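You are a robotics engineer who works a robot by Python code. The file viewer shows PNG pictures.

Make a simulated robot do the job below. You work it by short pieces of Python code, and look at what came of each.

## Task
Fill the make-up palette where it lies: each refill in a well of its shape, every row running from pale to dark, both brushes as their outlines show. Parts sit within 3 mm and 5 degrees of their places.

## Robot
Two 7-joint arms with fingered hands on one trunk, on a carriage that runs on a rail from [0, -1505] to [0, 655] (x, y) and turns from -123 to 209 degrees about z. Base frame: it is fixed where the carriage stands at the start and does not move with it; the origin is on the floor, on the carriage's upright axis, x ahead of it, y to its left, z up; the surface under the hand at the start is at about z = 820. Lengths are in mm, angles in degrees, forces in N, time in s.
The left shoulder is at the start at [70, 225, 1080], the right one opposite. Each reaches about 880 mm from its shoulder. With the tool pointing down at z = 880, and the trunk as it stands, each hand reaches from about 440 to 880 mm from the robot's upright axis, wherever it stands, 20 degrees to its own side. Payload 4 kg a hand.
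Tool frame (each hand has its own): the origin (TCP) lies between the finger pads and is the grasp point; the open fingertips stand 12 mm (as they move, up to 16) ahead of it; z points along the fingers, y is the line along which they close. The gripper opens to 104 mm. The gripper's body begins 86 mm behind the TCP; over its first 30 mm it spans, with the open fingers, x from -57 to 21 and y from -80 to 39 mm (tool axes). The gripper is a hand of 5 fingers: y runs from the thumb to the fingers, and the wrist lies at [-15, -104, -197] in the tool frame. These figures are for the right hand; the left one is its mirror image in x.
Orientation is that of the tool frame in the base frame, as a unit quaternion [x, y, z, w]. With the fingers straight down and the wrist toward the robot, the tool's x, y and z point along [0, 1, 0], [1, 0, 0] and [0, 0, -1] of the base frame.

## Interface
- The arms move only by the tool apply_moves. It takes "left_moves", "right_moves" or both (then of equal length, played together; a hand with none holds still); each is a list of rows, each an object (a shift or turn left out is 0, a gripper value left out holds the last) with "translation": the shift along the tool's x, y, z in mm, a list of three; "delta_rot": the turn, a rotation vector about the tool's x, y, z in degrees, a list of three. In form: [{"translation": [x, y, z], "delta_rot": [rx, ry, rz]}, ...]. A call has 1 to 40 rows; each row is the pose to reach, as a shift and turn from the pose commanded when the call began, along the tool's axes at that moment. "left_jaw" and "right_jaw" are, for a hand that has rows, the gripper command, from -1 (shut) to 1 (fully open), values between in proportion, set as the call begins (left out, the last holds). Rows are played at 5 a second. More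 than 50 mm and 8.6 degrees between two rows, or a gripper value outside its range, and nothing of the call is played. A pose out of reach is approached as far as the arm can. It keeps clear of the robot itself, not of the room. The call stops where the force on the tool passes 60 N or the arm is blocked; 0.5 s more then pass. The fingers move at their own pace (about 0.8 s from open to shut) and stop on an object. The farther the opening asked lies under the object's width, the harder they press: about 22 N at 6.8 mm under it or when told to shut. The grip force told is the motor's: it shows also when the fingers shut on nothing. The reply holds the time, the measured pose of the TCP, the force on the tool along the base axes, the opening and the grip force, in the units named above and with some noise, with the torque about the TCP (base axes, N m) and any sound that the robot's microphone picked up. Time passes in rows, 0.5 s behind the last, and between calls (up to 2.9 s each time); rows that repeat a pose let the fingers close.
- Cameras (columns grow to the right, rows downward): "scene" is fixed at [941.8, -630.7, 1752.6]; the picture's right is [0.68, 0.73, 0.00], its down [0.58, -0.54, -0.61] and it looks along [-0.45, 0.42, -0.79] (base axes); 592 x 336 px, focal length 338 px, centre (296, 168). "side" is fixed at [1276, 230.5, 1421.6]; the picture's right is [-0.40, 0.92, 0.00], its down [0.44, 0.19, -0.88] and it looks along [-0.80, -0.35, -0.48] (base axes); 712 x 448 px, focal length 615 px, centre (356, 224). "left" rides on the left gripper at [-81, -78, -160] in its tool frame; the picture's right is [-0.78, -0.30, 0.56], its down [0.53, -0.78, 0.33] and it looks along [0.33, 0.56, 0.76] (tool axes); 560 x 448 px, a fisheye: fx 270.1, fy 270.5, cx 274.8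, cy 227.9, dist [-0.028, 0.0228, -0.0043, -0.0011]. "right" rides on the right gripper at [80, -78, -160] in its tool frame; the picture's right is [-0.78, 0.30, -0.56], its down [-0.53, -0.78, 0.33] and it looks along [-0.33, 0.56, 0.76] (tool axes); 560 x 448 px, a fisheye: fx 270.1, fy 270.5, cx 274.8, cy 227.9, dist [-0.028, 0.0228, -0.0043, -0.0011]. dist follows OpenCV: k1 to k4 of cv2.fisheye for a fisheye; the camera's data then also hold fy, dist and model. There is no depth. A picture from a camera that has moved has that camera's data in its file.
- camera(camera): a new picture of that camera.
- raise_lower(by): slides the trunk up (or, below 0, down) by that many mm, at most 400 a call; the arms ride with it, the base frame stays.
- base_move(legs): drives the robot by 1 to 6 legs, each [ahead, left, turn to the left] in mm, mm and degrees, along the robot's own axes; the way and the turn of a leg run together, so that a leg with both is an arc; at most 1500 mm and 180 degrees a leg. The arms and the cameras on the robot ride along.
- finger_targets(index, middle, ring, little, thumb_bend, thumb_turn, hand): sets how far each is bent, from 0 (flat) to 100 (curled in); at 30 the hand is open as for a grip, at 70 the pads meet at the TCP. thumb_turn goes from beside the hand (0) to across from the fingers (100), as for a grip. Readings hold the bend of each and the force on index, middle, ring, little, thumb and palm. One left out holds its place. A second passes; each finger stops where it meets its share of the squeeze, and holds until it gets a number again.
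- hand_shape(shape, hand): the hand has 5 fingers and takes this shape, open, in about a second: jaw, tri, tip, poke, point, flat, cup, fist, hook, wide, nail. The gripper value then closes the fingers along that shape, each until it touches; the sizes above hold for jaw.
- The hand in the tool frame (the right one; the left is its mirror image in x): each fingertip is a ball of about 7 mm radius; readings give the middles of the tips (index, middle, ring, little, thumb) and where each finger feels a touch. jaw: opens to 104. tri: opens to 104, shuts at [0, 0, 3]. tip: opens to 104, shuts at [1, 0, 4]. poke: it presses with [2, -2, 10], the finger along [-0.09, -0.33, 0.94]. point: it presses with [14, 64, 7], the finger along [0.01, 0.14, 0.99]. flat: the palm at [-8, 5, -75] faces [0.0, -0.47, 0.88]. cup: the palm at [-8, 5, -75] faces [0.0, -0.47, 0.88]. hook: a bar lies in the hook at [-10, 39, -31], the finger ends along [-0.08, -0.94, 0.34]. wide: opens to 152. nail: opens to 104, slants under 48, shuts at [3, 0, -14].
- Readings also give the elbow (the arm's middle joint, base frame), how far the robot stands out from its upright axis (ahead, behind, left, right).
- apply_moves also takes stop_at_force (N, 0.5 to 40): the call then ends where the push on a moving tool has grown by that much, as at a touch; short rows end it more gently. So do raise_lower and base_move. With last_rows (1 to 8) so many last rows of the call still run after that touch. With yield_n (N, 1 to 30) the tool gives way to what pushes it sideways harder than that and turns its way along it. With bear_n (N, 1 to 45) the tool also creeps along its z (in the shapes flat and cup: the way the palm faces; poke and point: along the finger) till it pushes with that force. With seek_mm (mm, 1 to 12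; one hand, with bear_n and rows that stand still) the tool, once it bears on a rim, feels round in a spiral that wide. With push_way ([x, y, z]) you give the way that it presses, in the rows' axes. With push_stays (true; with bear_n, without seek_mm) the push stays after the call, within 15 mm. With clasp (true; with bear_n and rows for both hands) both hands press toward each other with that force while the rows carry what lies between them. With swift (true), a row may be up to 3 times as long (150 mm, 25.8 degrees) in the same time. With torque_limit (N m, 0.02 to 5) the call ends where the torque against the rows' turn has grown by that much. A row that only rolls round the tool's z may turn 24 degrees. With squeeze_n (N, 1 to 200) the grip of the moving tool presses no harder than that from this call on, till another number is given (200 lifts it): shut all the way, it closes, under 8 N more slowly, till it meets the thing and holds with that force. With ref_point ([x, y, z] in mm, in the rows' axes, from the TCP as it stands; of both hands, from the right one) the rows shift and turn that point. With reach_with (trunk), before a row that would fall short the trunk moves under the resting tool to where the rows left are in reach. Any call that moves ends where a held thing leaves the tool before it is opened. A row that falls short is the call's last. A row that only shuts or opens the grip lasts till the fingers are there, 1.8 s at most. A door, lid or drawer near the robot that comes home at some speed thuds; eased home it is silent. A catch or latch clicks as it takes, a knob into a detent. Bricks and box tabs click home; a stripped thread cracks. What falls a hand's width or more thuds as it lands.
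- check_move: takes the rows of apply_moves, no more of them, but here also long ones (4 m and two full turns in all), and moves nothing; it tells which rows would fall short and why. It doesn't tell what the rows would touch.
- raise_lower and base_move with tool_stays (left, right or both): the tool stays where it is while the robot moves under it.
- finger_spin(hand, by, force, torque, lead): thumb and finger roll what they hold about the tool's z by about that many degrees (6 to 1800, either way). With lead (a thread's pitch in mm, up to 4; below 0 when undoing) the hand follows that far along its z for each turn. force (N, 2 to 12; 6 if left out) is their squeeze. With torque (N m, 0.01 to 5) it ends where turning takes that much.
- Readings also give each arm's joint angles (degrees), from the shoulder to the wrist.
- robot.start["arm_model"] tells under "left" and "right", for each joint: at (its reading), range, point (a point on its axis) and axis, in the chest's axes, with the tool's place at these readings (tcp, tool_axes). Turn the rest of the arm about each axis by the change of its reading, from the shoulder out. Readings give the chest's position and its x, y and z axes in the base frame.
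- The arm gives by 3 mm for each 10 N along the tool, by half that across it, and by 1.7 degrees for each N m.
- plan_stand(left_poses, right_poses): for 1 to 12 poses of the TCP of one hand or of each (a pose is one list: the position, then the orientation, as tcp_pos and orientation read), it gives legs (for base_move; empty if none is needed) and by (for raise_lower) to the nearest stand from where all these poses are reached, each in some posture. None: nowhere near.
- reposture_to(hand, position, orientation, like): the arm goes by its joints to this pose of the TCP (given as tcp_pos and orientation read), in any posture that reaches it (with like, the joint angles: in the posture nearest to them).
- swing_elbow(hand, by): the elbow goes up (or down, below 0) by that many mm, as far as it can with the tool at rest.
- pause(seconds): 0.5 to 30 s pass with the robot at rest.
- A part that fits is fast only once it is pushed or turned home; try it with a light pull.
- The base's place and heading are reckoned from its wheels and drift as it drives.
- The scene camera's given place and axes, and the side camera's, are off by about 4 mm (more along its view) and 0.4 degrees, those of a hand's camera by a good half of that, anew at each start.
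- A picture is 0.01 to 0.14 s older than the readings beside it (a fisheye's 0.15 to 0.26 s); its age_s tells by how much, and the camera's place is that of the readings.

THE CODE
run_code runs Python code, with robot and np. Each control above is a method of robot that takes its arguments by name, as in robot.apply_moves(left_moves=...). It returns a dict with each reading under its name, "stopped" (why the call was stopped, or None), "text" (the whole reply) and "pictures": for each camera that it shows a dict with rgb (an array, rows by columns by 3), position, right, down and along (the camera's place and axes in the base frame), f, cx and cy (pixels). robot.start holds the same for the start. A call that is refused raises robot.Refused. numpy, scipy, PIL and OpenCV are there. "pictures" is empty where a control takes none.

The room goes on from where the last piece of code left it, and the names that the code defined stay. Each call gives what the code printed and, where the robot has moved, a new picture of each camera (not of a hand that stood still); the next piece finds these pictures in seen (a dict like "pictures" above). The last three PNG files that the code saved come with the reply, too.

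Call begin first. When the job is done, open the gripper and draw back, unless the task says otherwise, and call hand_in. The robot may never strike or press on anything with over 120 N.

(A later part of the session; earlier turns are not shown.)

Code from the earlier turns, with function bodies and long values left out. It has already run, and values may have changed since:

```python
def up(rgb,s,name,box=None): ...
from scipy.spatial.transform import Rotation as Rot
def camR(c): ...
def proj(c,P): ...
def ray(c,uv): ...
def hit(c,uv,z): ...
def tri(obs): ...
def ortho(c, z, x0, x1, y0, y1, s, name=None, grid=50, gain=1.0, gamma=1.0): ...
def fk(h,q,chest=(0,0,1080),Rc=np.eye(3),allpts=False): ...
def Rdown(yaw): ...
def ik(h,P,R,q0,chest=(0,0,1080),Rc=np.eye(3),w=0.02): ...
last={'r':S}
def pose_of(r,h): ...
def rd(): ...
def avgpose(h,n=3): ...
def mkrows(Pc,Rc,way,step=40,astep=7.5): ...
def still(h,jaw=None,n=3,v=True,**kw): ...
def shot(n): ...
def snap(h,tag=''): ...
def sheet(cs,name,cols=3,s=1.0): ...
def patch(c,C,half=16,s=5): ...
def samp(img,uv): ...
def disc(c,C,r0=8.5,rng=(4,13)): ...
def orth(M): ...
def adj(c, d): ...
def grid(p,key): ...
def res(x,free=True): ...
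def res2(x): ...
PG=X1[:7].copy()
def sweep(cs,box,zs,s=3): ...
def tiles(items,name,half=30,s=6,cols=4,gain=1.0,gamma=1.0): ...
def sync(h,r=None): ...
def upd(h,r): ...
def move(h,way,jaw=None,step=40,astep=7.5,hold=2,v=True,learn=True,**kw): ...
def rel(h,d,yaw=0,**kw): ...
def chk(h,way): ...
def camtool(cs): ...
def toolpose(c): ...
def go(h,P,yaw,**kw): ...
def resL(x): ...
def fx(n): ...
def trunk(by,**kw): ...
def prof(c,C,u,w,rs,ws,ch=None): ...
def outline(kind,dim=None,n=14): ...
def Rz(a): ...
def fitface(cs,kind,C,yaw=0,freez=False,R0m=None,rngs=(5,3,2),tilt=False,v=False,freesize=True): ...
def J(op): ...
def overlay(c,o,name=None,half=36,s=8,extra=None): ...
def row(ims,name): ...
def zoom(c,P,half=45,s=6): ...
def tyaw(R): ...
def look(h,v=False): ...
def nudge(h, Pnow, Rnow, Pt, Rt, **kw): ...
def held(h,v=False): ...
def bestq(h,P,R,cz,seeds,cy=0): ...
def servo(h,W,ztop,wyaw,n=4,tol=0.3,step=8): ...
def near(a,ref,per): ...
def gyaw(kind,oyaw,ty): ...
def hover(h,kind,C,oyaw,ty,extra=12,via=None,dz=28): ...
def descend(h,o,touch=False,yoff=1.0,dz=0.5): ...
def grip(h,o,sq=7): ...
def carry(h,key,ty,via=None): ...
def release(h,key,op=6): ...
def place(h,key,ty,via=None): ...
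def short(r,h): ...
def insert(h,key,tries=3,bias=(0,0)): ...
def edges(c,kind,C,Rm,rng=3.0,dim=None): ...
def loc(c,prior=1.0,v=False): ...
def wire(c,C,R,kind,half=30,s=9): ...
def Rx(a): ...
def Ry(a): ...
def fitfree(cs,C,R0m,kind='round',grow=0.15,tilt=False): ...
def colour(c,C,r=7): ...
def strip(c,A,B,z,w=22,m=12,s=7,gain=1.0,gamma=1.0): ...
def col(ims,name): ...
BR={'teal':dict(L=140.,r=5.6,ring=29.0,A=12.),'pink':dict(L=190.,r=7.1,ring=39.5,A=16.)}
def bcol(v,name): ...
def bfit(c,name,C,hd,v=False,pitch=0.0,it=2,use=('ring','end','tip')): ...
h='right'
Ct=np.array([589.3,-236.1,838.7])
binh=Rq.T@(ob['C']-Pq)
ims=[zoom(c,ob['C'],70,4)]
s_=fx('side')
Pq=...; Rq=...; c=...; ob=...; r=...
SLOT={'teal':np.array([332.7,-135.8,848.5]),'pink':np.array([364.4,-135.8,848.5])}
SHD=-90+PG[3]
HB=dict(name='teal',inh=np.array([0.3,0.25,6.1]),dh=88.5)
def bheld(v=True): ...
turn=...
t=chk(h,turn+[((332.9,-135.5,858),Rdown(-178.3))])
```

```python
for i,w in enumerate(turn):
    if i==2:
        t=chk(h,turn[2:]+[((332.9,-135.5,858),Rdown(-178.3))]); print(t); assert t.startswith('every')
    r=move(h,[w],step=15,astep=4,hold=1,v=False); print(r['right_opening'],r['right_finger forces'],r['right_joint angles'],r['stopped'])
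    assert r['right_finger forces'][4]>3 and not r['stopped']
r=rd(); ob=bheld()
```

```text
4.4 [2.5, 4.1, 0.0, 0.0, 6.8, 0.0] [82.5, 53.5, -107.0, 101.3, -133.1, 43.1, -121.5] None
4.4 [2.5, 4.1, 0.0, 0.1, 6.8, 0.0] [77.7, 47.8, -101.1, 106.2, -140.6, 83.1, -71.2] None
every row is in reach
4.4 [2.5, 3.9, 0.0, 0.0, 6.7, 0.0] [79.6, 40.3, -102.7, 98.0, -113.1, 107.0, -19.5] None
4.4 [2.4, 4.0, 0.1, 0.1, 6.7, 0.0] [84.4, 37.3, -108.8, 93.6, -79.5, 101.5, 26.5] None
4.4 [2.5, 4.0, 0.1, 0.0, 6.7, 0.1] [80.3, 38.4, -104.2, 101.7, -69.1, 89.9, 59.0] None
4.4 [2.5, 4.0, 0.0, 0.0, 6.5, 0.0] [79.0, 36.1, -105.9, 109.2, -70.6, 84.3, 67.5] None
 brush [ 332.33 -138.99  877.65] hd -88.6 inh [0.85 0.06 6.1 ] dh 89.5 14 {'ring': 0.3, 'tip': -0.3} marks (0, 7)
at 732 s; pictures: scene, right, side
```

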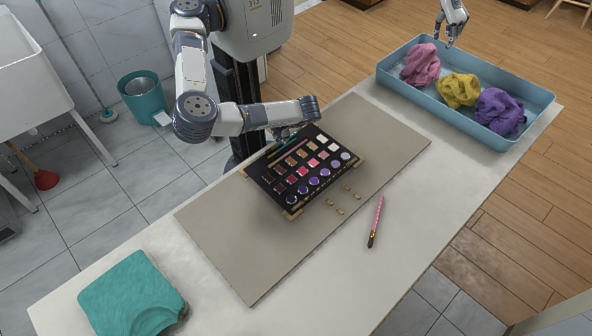

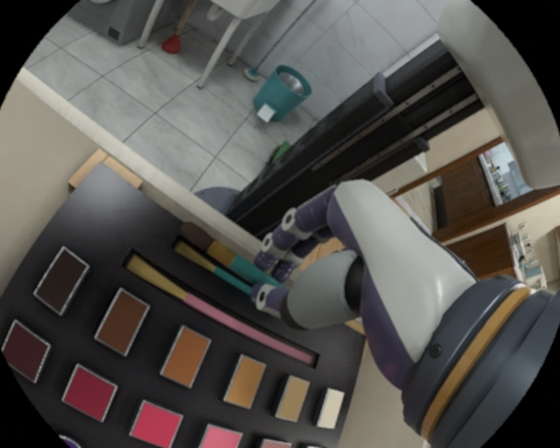

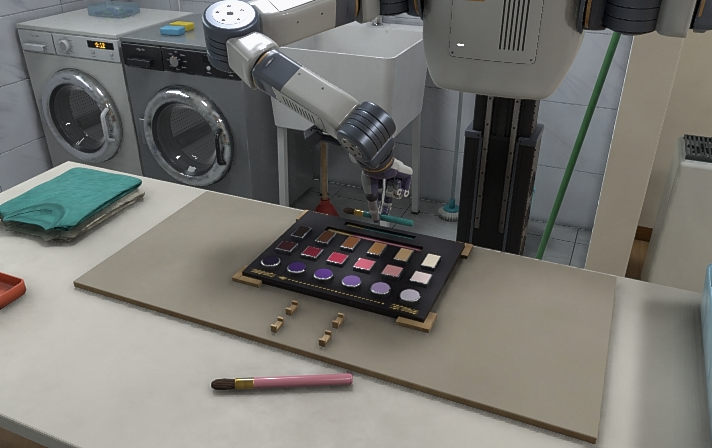

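```python
def bservo(name,zax,n=5,tol=0.45):
    S_=SLOT[name]
    for i in range(n):
        c,Pq,Rq=look(h); C=Pq+Rq@HB['inh']; hd=tyaw(Rq)+HB['dh']; e=np.array([S_[0],S_[1],zax])-C; dh=(SHD-hd+180)%360-180
        print('  err',e,'dhd %.1f'%dh,'marks',c['n'])
        if (np.hypot(*e[:2])<tol and abs(e[2])<1.2 and abs(dh)<0.35) or i==n-1: break
        Rt=Rdown(tyaw(Rq)+dh); nudge(h,Pq,Rq,np.array([S_[0],S_[1],zax])-Rt@HB['inh'],Rt,step=6,hold=2,v=False)
    return c,C,hd
s_=fx('side'); sc=fx('scene'); bfit(s_,'teal',ob['C'],ob['hd'],v=True); bfit(sc,'teal',ob['C'],ob['hd'],v=True)
HB.update(inh=np.array([0.6,0.15,6.1]),dh=88.8)
c,C,hd=bservo('teal',857.5)
s_=fx('side'); bfit(c,'teal',C,hd,v=True); bfit(s_,'teal',C,hd,v=True)
A=SLOT['teal'][:2]+[-0.28,70.5]; Bq=SLOT['teal'][:2]+[0.28,-70.5]
col([strip(c,A,Bq,C[2],s=9,w=17,gain=1.6),strip(s_,A,Bq,C[2],s=9,w=22,gain=1.6),strip(c,A,Bq,848.5,s=9,w=17,gain=1.6)],'a.png')
```

```text
teal [ 331.75 -139.23  877.65] hd -90.1 n 16 span [-60.75  38.3 ] {'ring': 0.0, 'end': 2.8, 'tip': -1.7} dia 10.9
bfit: few points 2
  err [  0.47   2.94 -20.08] dhd -0.4 marks (0, 7)
  err [ 0.54 -0.28 -0.73] dhd 0.1 marks (0, 7)
  err [-0.13  0.7  -0.62] dhd 0.1 marks (0, 7)
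  err [-0.12  0.23  0.62] dhd 0.1 marks (0, 7)
bfit: few points 4
teal [ 338.37 -133.81  856.88] hd -89.6 n 22 span [-62.75  40.3 ] {'ring': 0.0, 'end': 4.4, 'tip': -3.4} dia 11.2
at 735 s; pictures: scene, right, side, a.png
```

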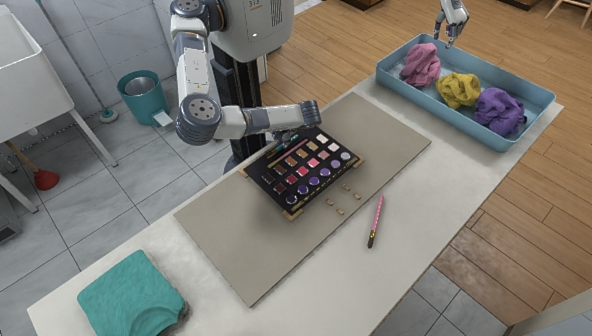

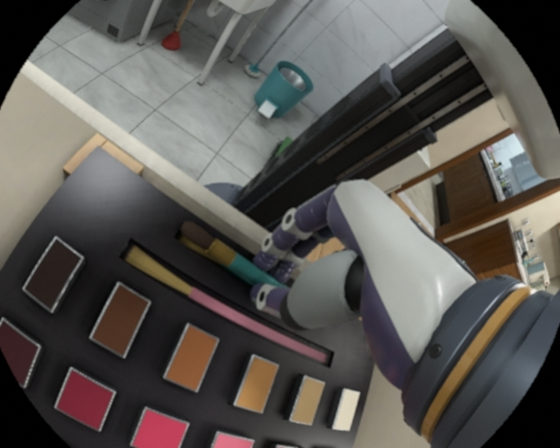

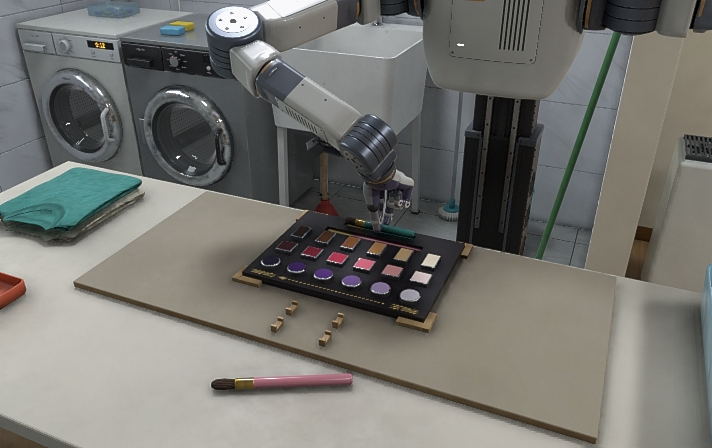

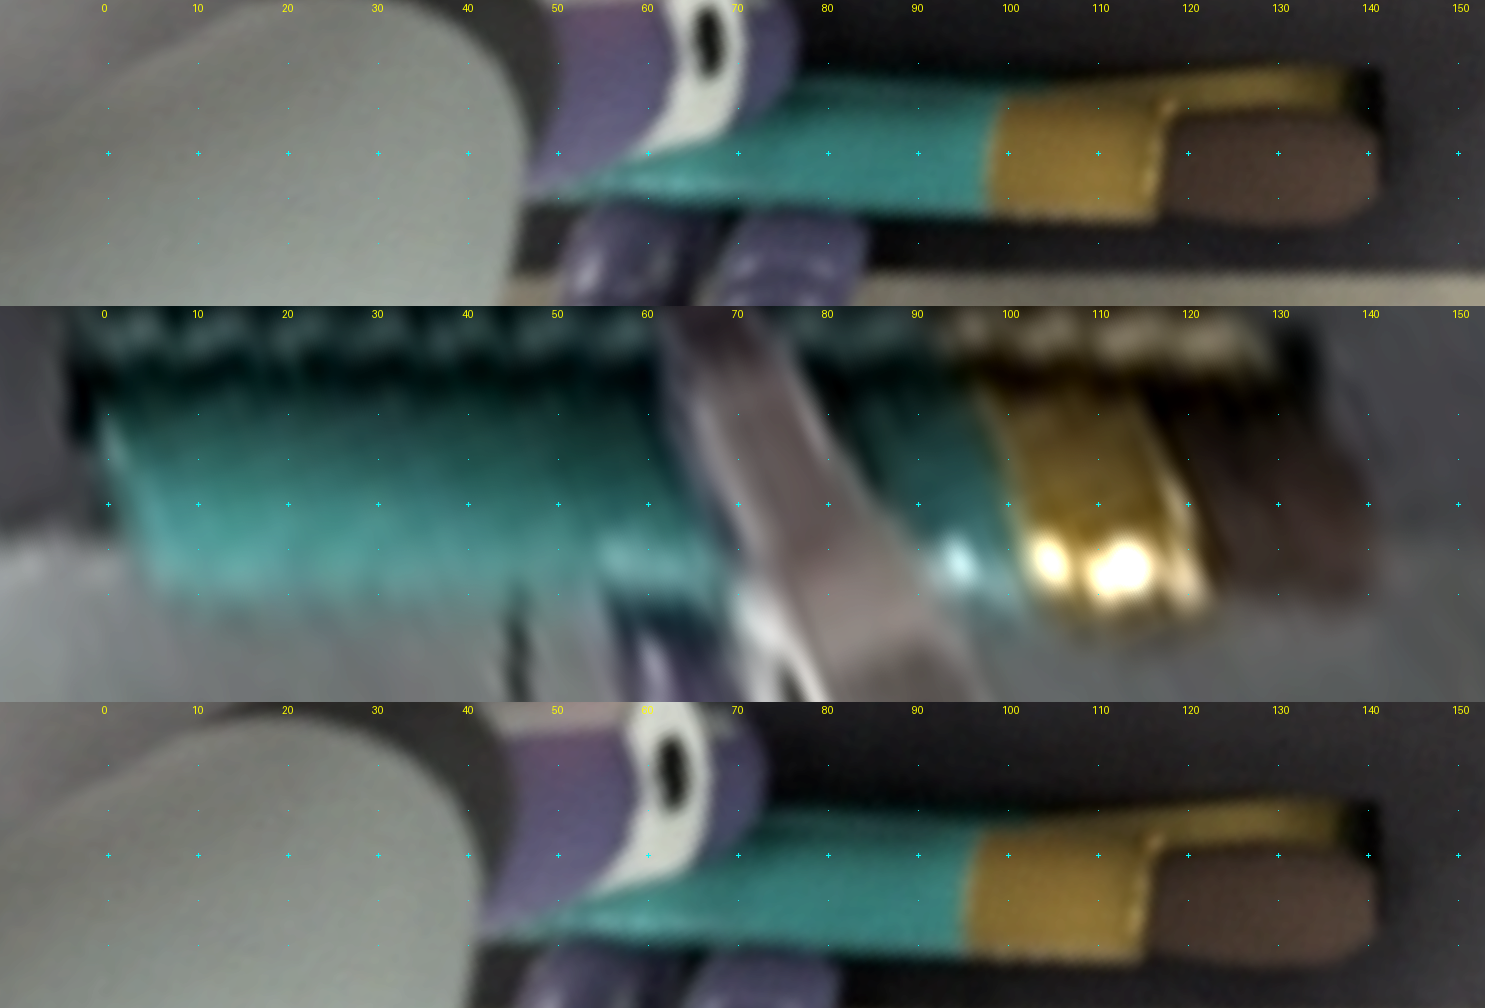

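```python
HB['dh']-=1.8
c,C,hd=bservo('teal',857.0)
s_=fx('side')
col([strip(c,A,Bq,C[2],s=9,w=17,gain=1.6),strip(s_,A,Bq,C[2],s=9,w=22,gain=1.6),strip(fx('scene'),A,Bq,C[2],s=9,w=22,gain=1.6)],'a.png'); short(last['r'],h); print(last['r']['right_touch'])
```

```text
err [-0.12  0.23  0.17] dhd 1.9 marks (0, 7)
  err [-0.11  0.15 -0.97] dhd -0.1 marks (0, 7)
right t 735.2 stop: None pos [334.0, -134.5, 863.3] F [0.2, -0.7, -0.2] [0.22, 0.12, 0.01] open 4.4 grip 6.2 ff [2.5, 4.0, 0.0, 0.0, 6.6, 0.0]
[[7.8, 4.5, 5.2], [-7.8, 2.6, 5.0], None, None, [-0.5, -6.0, 5.3]]
at 735 s; pictures: scene, side, a.png
```

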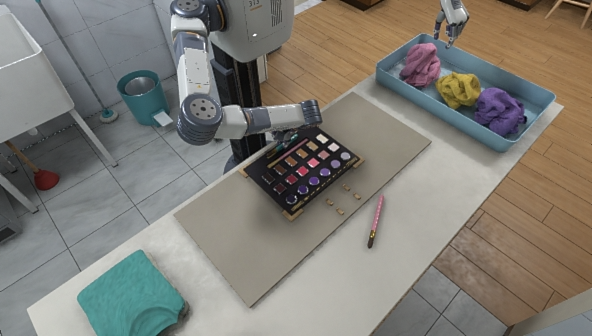

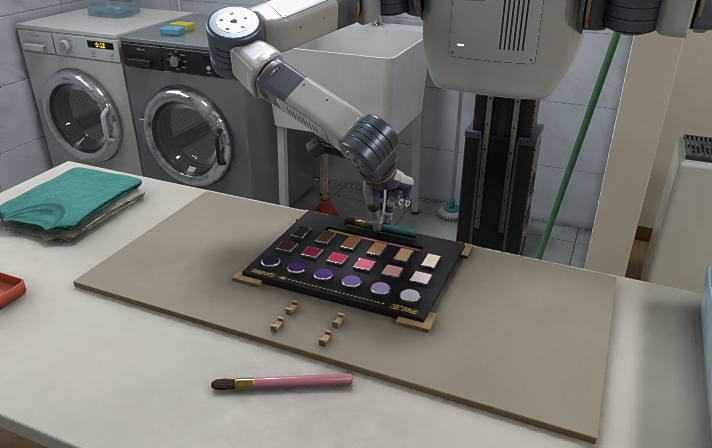

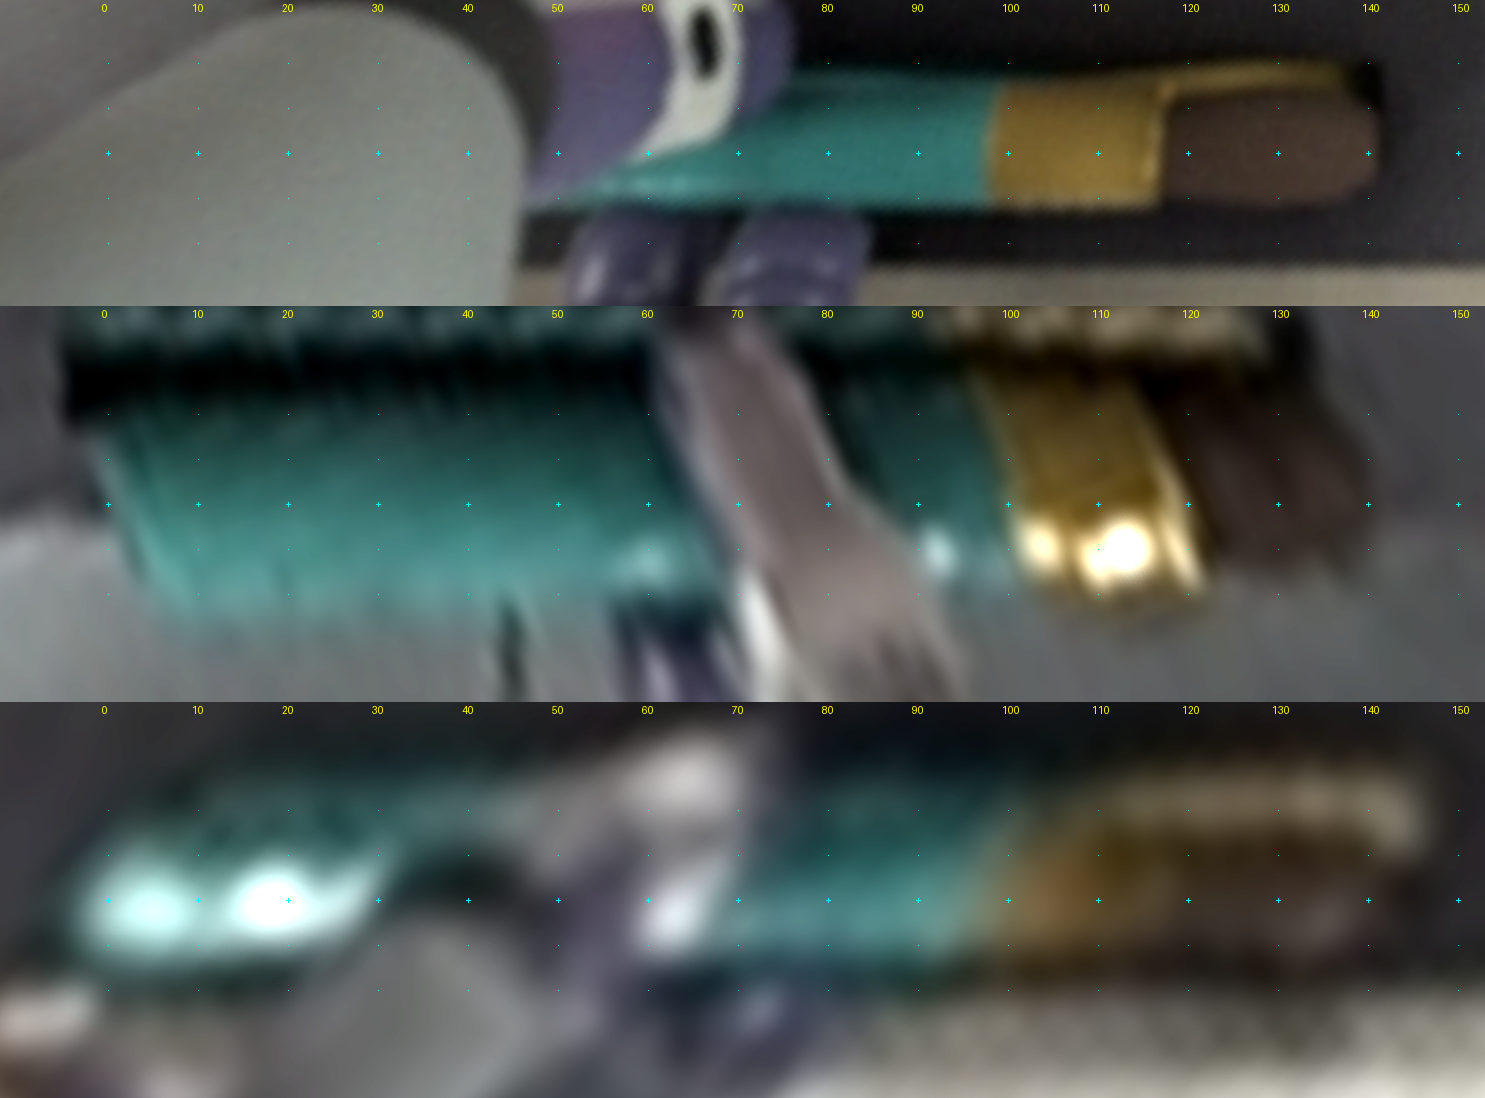

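```python
def bdown(name,tol=0.9):
    for k in range(3):
        r=rel(h,(0,0,-7),step=0.7,hold=0,stop_at_force=2,v=False,learn=False)
        c,Pq,Rq=look(h); C=Pq+Rq@HB['inh']; e=C-SLOT[name]; dh=(SHD-tyaw(Rq)-HB['dh']+180)%360-180; print(' down',Pq,'off',e,'dhd %.1f'%dh)
        if abs(e[1])<tol and abs(e[0])<1.5 and abs(dh)<0.9: return True
        rel(h,(0,0,3),step=2,v=False,learn=False); bservo(name,848.5+BR[name]['r']+2.5)
    return False
if bdown('teal'):
    r=still(h,J(19),n=5); c1,Pq,Rq=look(h)
    rel(h,(0,0,12),step=3,hold=0,v=False,learn=False); r=rel(h,(0,0,35),step=12,hold=3,v=False)
    c2,Pq,Rq=look(h); s_=fx('side')
    col([strip(c1,A,Bq,849.2,s=9,w=17,gain=1.6),strip(c2,A,Bq,849.2,s=9,w=17,gain=1.6),strip(s_,A,Bq,849.2,s=9,w=22,gain=1.6)],'a.png')
```

```text
right t 737.4 stop: stopped in row 8 (right hand): the force on the tool changed by as muc pos [333.4, -133.1, 859.5] F [-0.4, 0.0, -0.2] None open 4.4 grip 6.2 ff [2.5, 4.0, 0.0, 0.0, 7.1, 0.0]
 down [ 333.16 -134.14  859.92] off [0.33 1.08 5.31] dhd -0.1
  err [-0.26 -1.1   0.09] dhd -0.1 marks (0, 7)
  err [ 0.38 -0.27  0.1 ] dhd -0.1 marks (0, 7)
  err [-0.56  0.4   0.15] dhd -0.1 marks (0, 7)
  err [-0.34  0.42  0.21] dhd -0.1 marks (0, 7)
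  err [ 0.35  0.09 -0.84] dhd -0.1 marks (0, 7)
right t 743.3 stop: stopped in row 7 (right hand): the force on the tool changed by as muc pos [332.6, -132.4, 859.0] F [0.5, 0.3, 0.1] None open 4.4 grip 6.0 ff [2.5, 3.9, 0.1, 0.0, 7.1, 0.0]
 down [ 332.42 -135.23  859.9 ] off [-0.4  -0.09  5.31] dhd -0.1
right t 745.0 stop: None pos [332.7, -132.4, 858.9] F [0.1, 0.2, 0.2] [-0.08, -0.27, 0.3] open 21.2 grip 0.1 ff [0.0, 0.1, 0.1, 0.1, 0.0, 0.0]
at 747 s; pictures: scene, right, side, a.png
```

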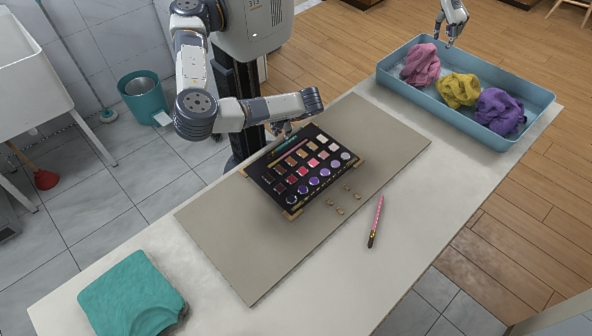

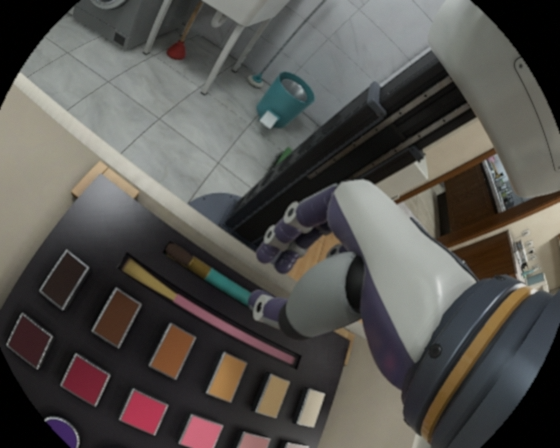

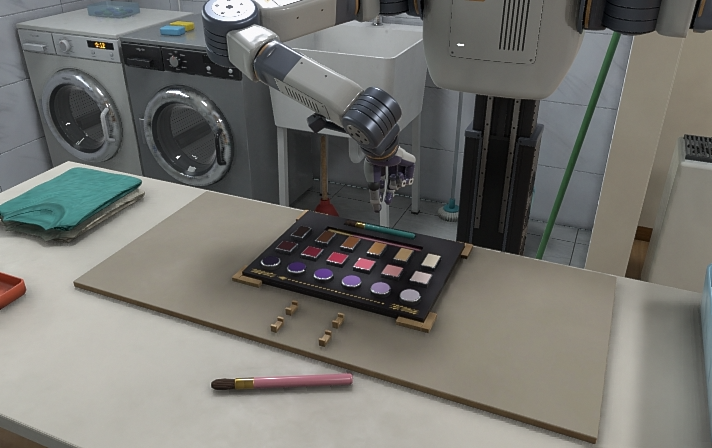

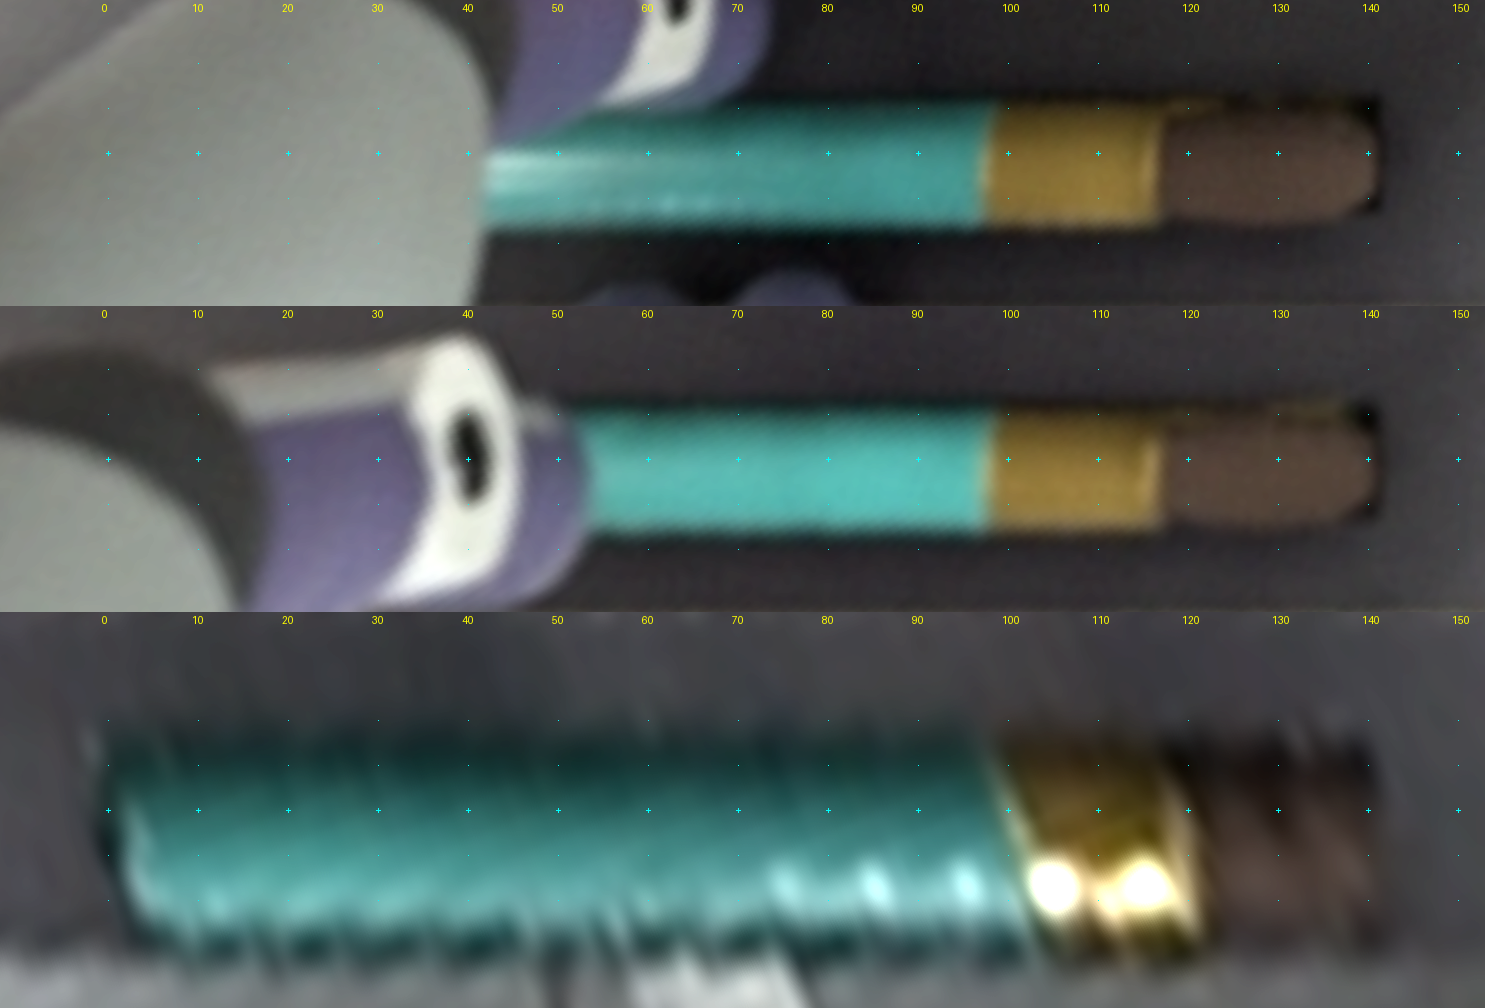

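```python
TV=[c2]
for P,yaw in [((290,-50,930),-179),((300,-150,930),-130),((310,-230,930),-100),((380,-260,920),-60),((400,-230,920),-30)]:
    r=go('right',P,yaw,v=False,hold=3)
    if r: c,Pq,Rq=look('right'); TV.append(c); print(P,c['n'],r['right_joint angles'],c['position'])
for c in TV:
    o=bfit(c,'teal',(332.7,-135.8,849.2),-89.8,v=True); d=c['position']-np.array([332.7,-135.8,849.2]); print('    slope',d[0]/d[2],d[1]/d[2])
col([strip(c,A,Bq,849.2,s=8,w=12,gain=1.8) for c in TV[1:]],'a.png')
```

```text
(290, -50, 930) (0, 4) [80.7, 24.5, -101.1, 113.6, -66.5, 81.8, 84.2] [ 367.62 -130.59 1091.1 ]
(300, -150, 930) (0, 9) [86.8, 28.1, -109.8, 123.3, -77.7, 99.5, 46.5] [ 409.83 -146.09 1091.94]
(310, -230, 930) (0, 8) [95.0, 36.6, -121.6, 135.4, -95.4, 102.0, 20.4] [ 402.06 -168.28 1092.51]
(380, -260, 920) (0, 10) [102.9, 44.0, -134.2, 137.3, -125.4, 93.9, -21.5] [ 410.55 -155.04 1080.45]
(400, -230, 920) (0, 12) [94.2, 51.0, -127.3, 139.3, -146.0, 89.1, -50.3] [ 371.64 -121.93 1080.35]
bfit: few points 2
    slope 0.36504837603524243 -0.3305963871901387
teal [ 331.79 -135.4   849.2 ] hd -89.7 n 5 span [34.3 42.3] {'ring': 0.2, 'tip': -0.2} dia 12.7
    slope 0.1443555244707154 0.021543258308395465
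teal [ 331.68 -135.8   849.2 ] hd -89.4 n 6 span [32.3 42.3] {'ring': 0.1, 'tip': -0.1} dia 12.7
    slope 0.31775417868896594 -0.04241099458171549
bfit: few points 0
    slope 0.2850644523091638 -0.1335067897548134
bfit: few points 4
    slope 0.33664696785148485 -0.08318929085258217
bfit: few points 4
    slope 0.16845063105167563 0.05999801344808483
at 756 s; pictures: scene, right, side, a.png
```

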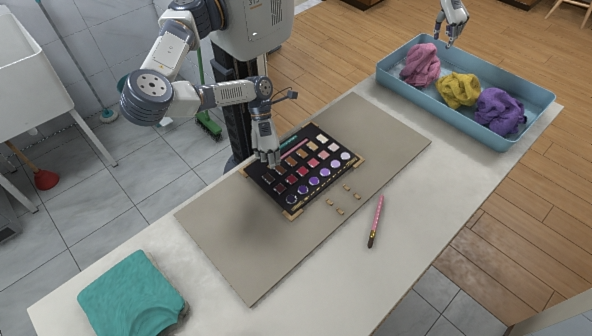

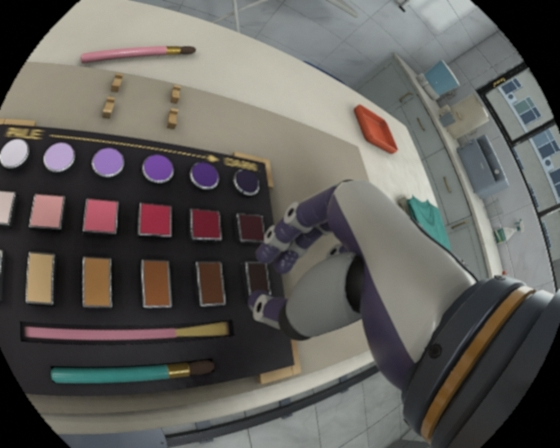

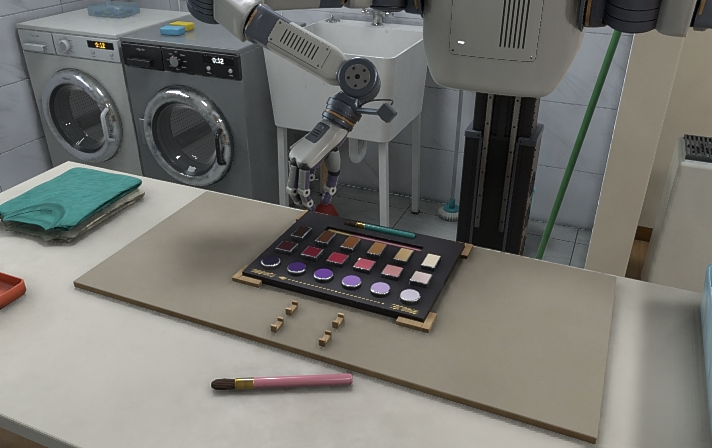

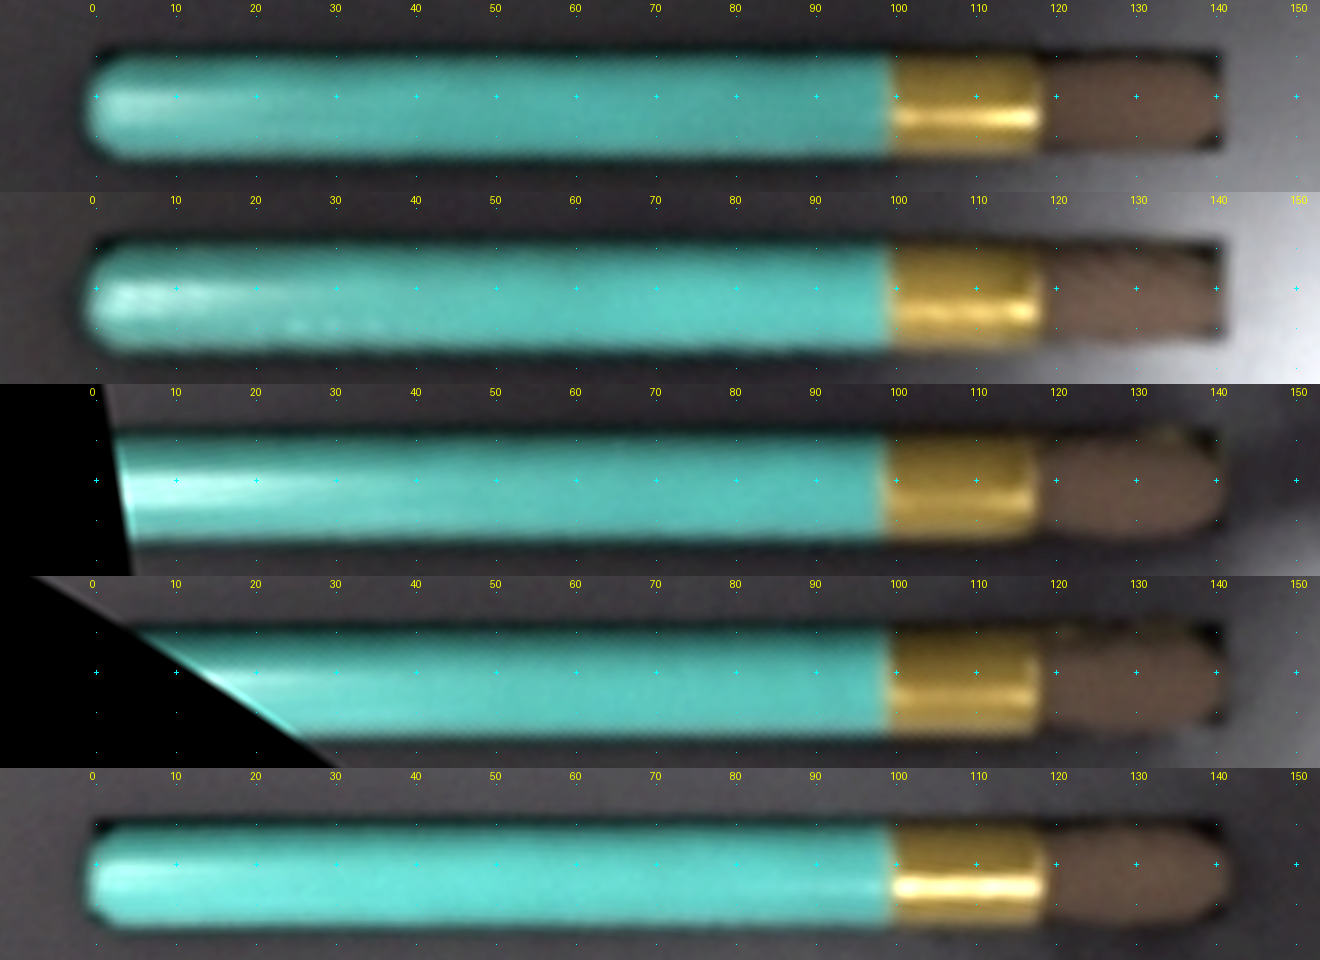

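```python
Cp=np.array([739,-112.8,828.2]); Rp=Rdown(27.1)
r=go('right',(560,-180,905),0,hold=2); print(r['right_joint angles'],r['right_elbow'],r['chest position'])
pk=[((680,-130,895),Rdown(15)),((739,-112.8,880),Rp),((739,-112.8,831),Rp)]
print(chk(h,pk))
print(chk(h,pk+[((739,-112.8,890),Rp),((600,-130,892),Rdown(10)),((450,-135,892),Rdown(0)),((364.4,-135.8,885),Rdown(0)),((364.4,-135.8,858),Rdown(0))]))
print(chk(h,[((450,-135,892),Rdown(0)),((364.4,-135.8,885),Rdown(0)),((364.4,-135.8,858),Rdown(0))]))
q=lambda R:[float(v) for v in Rot.from_matrix(R).as_quat()]
print(robot.plan_stand(right_poses=[[739,-112.8,831]+q(Rp),[364.4,-135.8,858]+q(Rdown(0)),[364.4,-135.8,890]+q(Rdown(0))])['text'])
```

```text
right t 757.7 stop: None pos [561.2, -179.3, 904.0] F [-0.9, 0.0, 0.5] [0.09, 0.22, -0.01] open 21.2 grip 0.0 ff [0.0, 0.1, 0.0, 0.1, 0.0, 0.0]
[95.9, 42.2, -124.2, 109.2, -140.0, 53.1, -87.8] [333.3, -440.8, 1266.1] [-0.5, 0.7, 1246.8]
right hand would fall short: row 3 (row 3: joint 7 at its end (1 is at the shoulder); short by 13.0 mm and 0.0 degrees; another posture of the arm reaches the last pose; with reach_with the robot looks for a place from which the rows are in reach)
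right hand would fall short: row 3 (row 3: joint 7 at its end (1 is at the shoulder); short by 13.0 mm and 0.0 degrees; another posture of the arm reaches the last pose; with reach_with the robot looks for a place from which the rows are in reach)
every row is in reach
legs: [[0.0, -149.9, 0.0], [0.0, 0.0, 30.0]]
by: 0.0
at 758 s; pictures: scene, right, side
```

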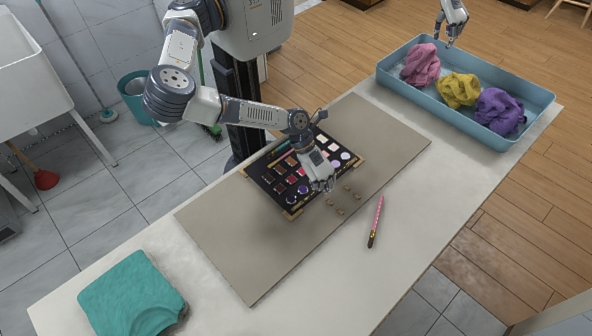

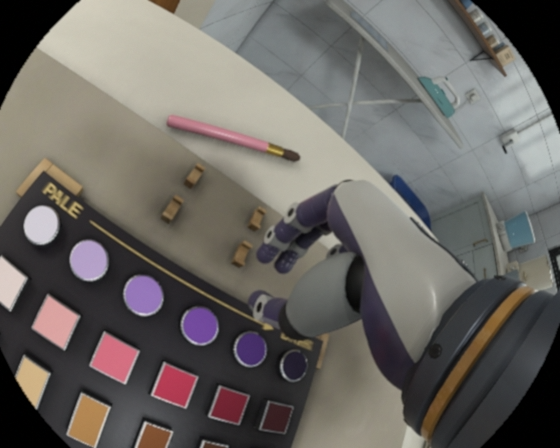

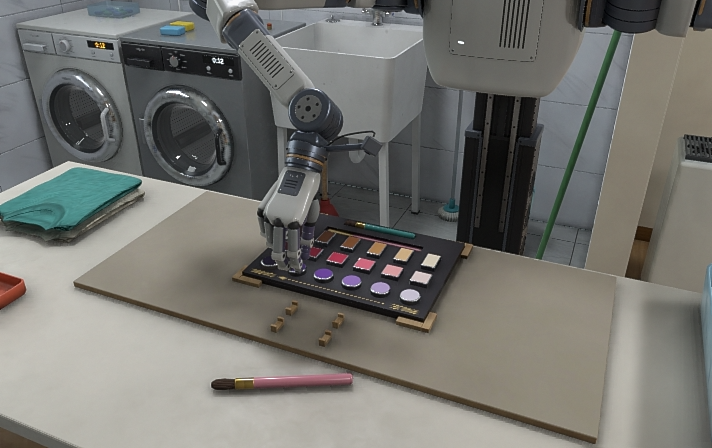

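```python
r=trunk(-80,tool_stays='both'); print(r['right_joint angles'],r['right_elbow'])
print(chk(h,pk))
print(chk(h,pk+[((739,-112.8,890),Rp),((600,-130,892),Rdown(10)),((450,-135,892),Rdown(0)),((364.4,-135.8,885),Rdown(0)),((364.4,-135.8,858),Rdown(0))]))
```

```text
trunk [0.5, 0.0, 1166.7] None [518.5, 441.4, 1091.3] [560.7, -180.2, 903.7]
[107.1, 44.6, -123.2, 113.9, -127.8, 56.3, -94.5] [317.0, -448.8, 1230.6]
every row is in reach
right hand would fall short: row 7, 8 (row 7: joint 4 at its end (1 is at the shoulder); short by 28.0 mm and 0.0 degrees; the last pose is in reach with the trunk moved by 50.0 mm; with reach_with the robot looks for a place from which the rows are in reach)
at 760 s; pictures: scene, side
```

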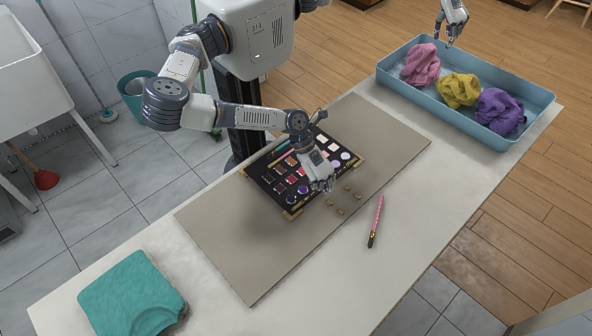

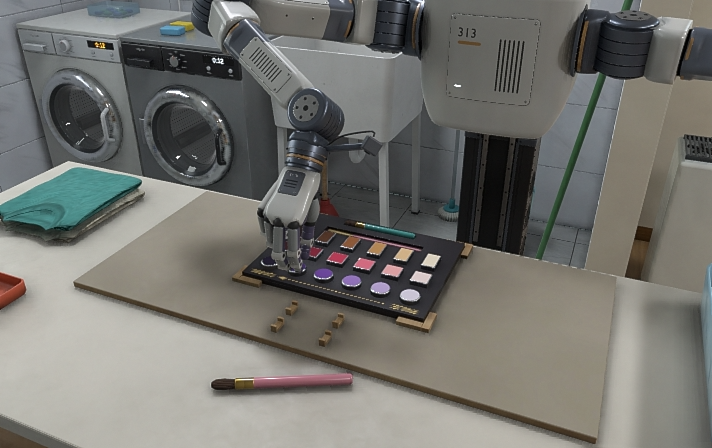

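```python
move(h,pk[:2],jaw=J(26),hold=2,v=False)
r=move(h,[((739,-112.8,856),Rp)],step=12,hold=3,v=False); print(r['right_joint angles'])
c,Pq,Rq=look(h); ob=bfit(c,'pink',Cp,-62.9,v=True); print(Rq.T@(ob['C']-Pq),c['n'])
nudge(h,Pq,Rq,[ob['C'][0],ob['C'][1],838],Rp,step=4,stop_at_force=2)
c,Pq,Rq=look(h); ob=bfit(c,'pink',Cp,-62.9,v=True); print(Rq.T@(ob['C']-Pq),c['n'])
r=nudge(h,Pq,Rq,[ob['C'][0],ob['C'][1],828.5],Rp,step=0.7,hold=0,stop_at_force=2)
c,Pq,Rq=look(h); ob=bfit(c,'pink',Cp,-62.9,v=True); print(Pq,Rq.T@(ob['C']-Pq),c['n'],r['right_fingertips'],r['right_joint angles'])
row([zoom(c,ob['C'],70,4),zoom(fx('side'),ob['C'],70,4)],'a.png')
```

```text
resync right [0.9 1.8 4.4] [ 0.33 -0.34  0.13]
[89.3, 21.0, -113.1, 57.7, -85.8, 33.7, -167.2]
pink [ 737.   -112.25  828.2 ] hd -63.0 n 48 span [-87.8   6.2] {'end': 0.0} dia 15.1
[-1.19 -0.48 25.16] (0, 0)
right t 764.5 stop: None pos [738.2, -114.9, 836.8] F [-0.3, 0.3, 0.1] [-0.13, -0.24, -0.04] open 27.2 grip 0.1 ff [0.0, 0.0, 0.1, 0.0, 0.1, 0.0]
pink [ 738.86 -112.99  828.2 ] hd -62.6 n 58 span [-87.8  26.2] {'end': 0.0} dia 14.8
[0.47 0.97 7.49] (0, 0)
right t 767.5 stop: stopped in row 11 (right hand): the force on the tool changed by as mu pos [738.6, -114.3, 833.1] F [0.1, 0.7, -0.3] None open 28.4 grip 0.0 ff [0.2, 0.0, 0.0, 0.1, 0.1, 0.0]
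pink [ 739.45 -112.23  828.2 ] hd -62.6 n 55 span [-87.8  22.2] {'end': 0.0} dia 14.9
[ 738.41 -112.09  831.97] [-0.59  0.86  3.77] (0, 0) [[8.4, 21.0, 3.8], [-8.3, 19.8, 4.4], [-25.1, -6.5, -56.0], [-36.3, -8.2, -62.1], [-0.4, -21.3, 3.4]] [87.0, 20.4, -113.0, 56.1, -86.2, 32.1, -167.9]
at 767 s; pictures: scene, right, side, a.png
```

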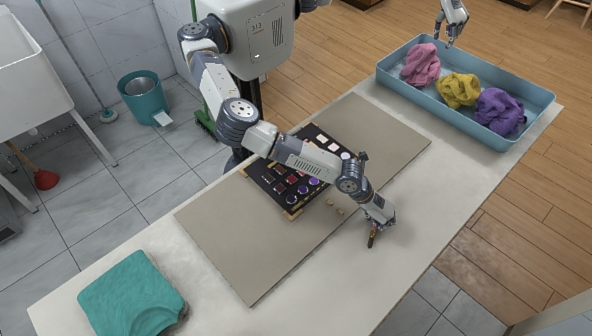

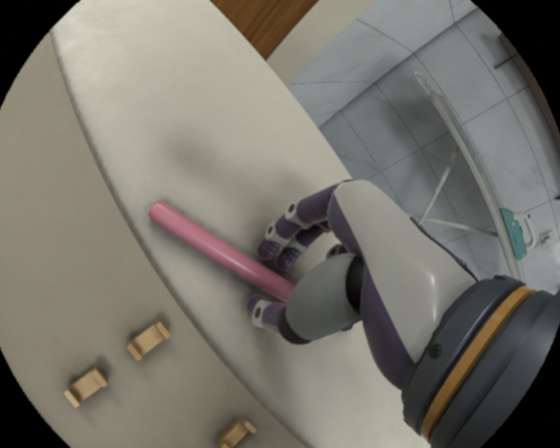

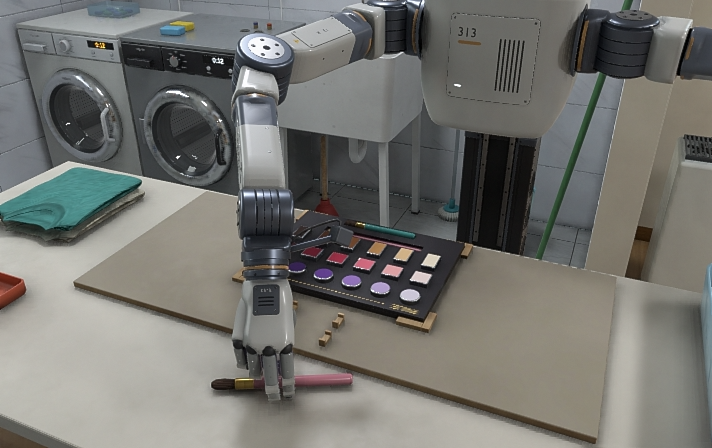

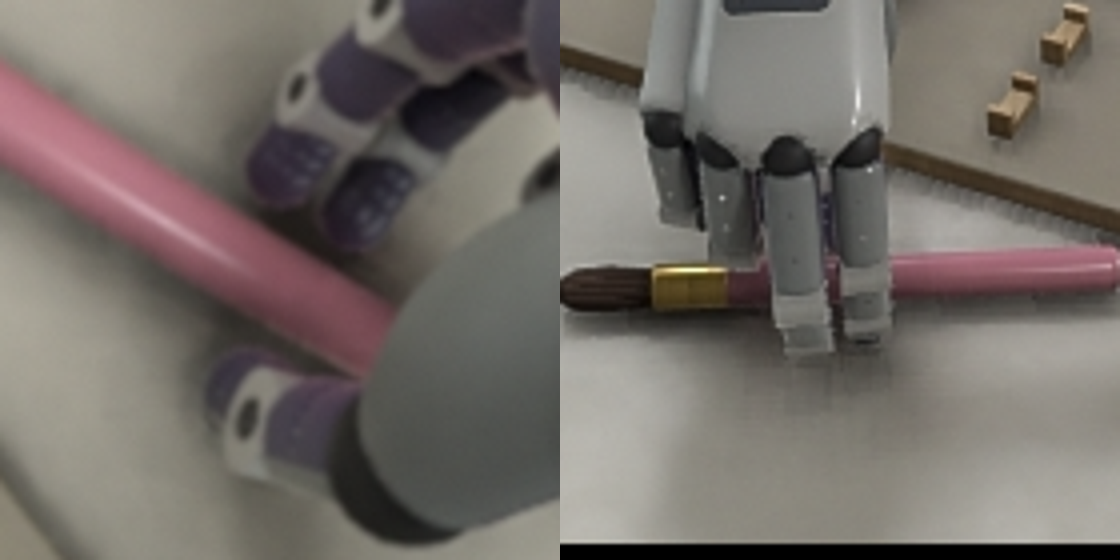

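```python
r=still(h,-1,n=8,squeeze_n=7); print(r['right_fingertips'],r.get('right_touch'))
c,Pq,Rq=look(h); ob=bfit(c,'pink',[Cp[0],Cp[1],Pq[2]-4.4],-62.9,v=True); binh=Rq.T@(ob['C']-Pq); print(binh)
r=rel(h,(0,0,14),step=3,hold=3); print(r['right_fingertips'],r.get('right_touch'))
HB=dict(name='pink',inh=binh,dh=ob['hd']-tyaw(Rq)); ob=bheld()
s_=fx('side'); bfit(s_,'pink',ob['C'],ob['hd'],v=True)
row([zoom(ob['c'],ob['C'],70,4),zoom(s_,ob['C'],80,3.5)],'a.png')
```

```text
right t 769.4 stop: None pos [738.8, -114.3, 833.5] F [0.3, -0.7, 0.9] [0.2, 0.2, 1.15] open 10.6 grip 6.8 ff [5.1, 2.3, 0.1, 0.1, 6.3, 0.0]
[[8.5, 10.8, 4.2], [-9.3, 11.3, 3.4], [-25.5, -7.2, -63.2], [-35.4, -6.5, -68.0], [0.0, -13.4, 2.6]] [[7.6, 6.4, 5.5], [-8.5, 6.4, 5.0], None, None, [0.1, -9.7, 4.0]]
pink [ 738.25 -112.96  828.03] hd -61.5 n 43 span [-87.8   6.2] {'end': 0.0} dia 15.0
[-0.62 -0.73  4.4 ]
right t 771.1 stop: None pos [738.2, -113.7, 845.8] F [-0.2, 0.4, -0.6] [-0.27, -0.14, -0.07] open 10.2 grip 7.4 ff [3.7, 2.5, 0.0, 0.0, 6.2, 0.1]
[[8.5, 10.8, 4.2], [-9.3, 11.3, 3.4], [-24.9, -3.9, -66.3], [-37.7, -4.6, -71.2], [0.0, -13.4, 2.6]] [[9.0, 6.5, 4.7], [-9.1, 6.1, 4.2], None, None, [0.3, -8.9, 4.1]]
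 brush [ 736.79 -115.11  841.08] hd -60.8 inh [-0.93 -0.98  4.4 ] dh -88.1 39 {'end': 0.0} marks (0, 0)
pink [ 735.64 -114.55  841.08] hd -62.2 n 38 span [-65.8  58.7] {'ring': -0.0, 'tip': 0.0} dia 13.9
at 771 s; pictures: scene, right, side, a.png
```

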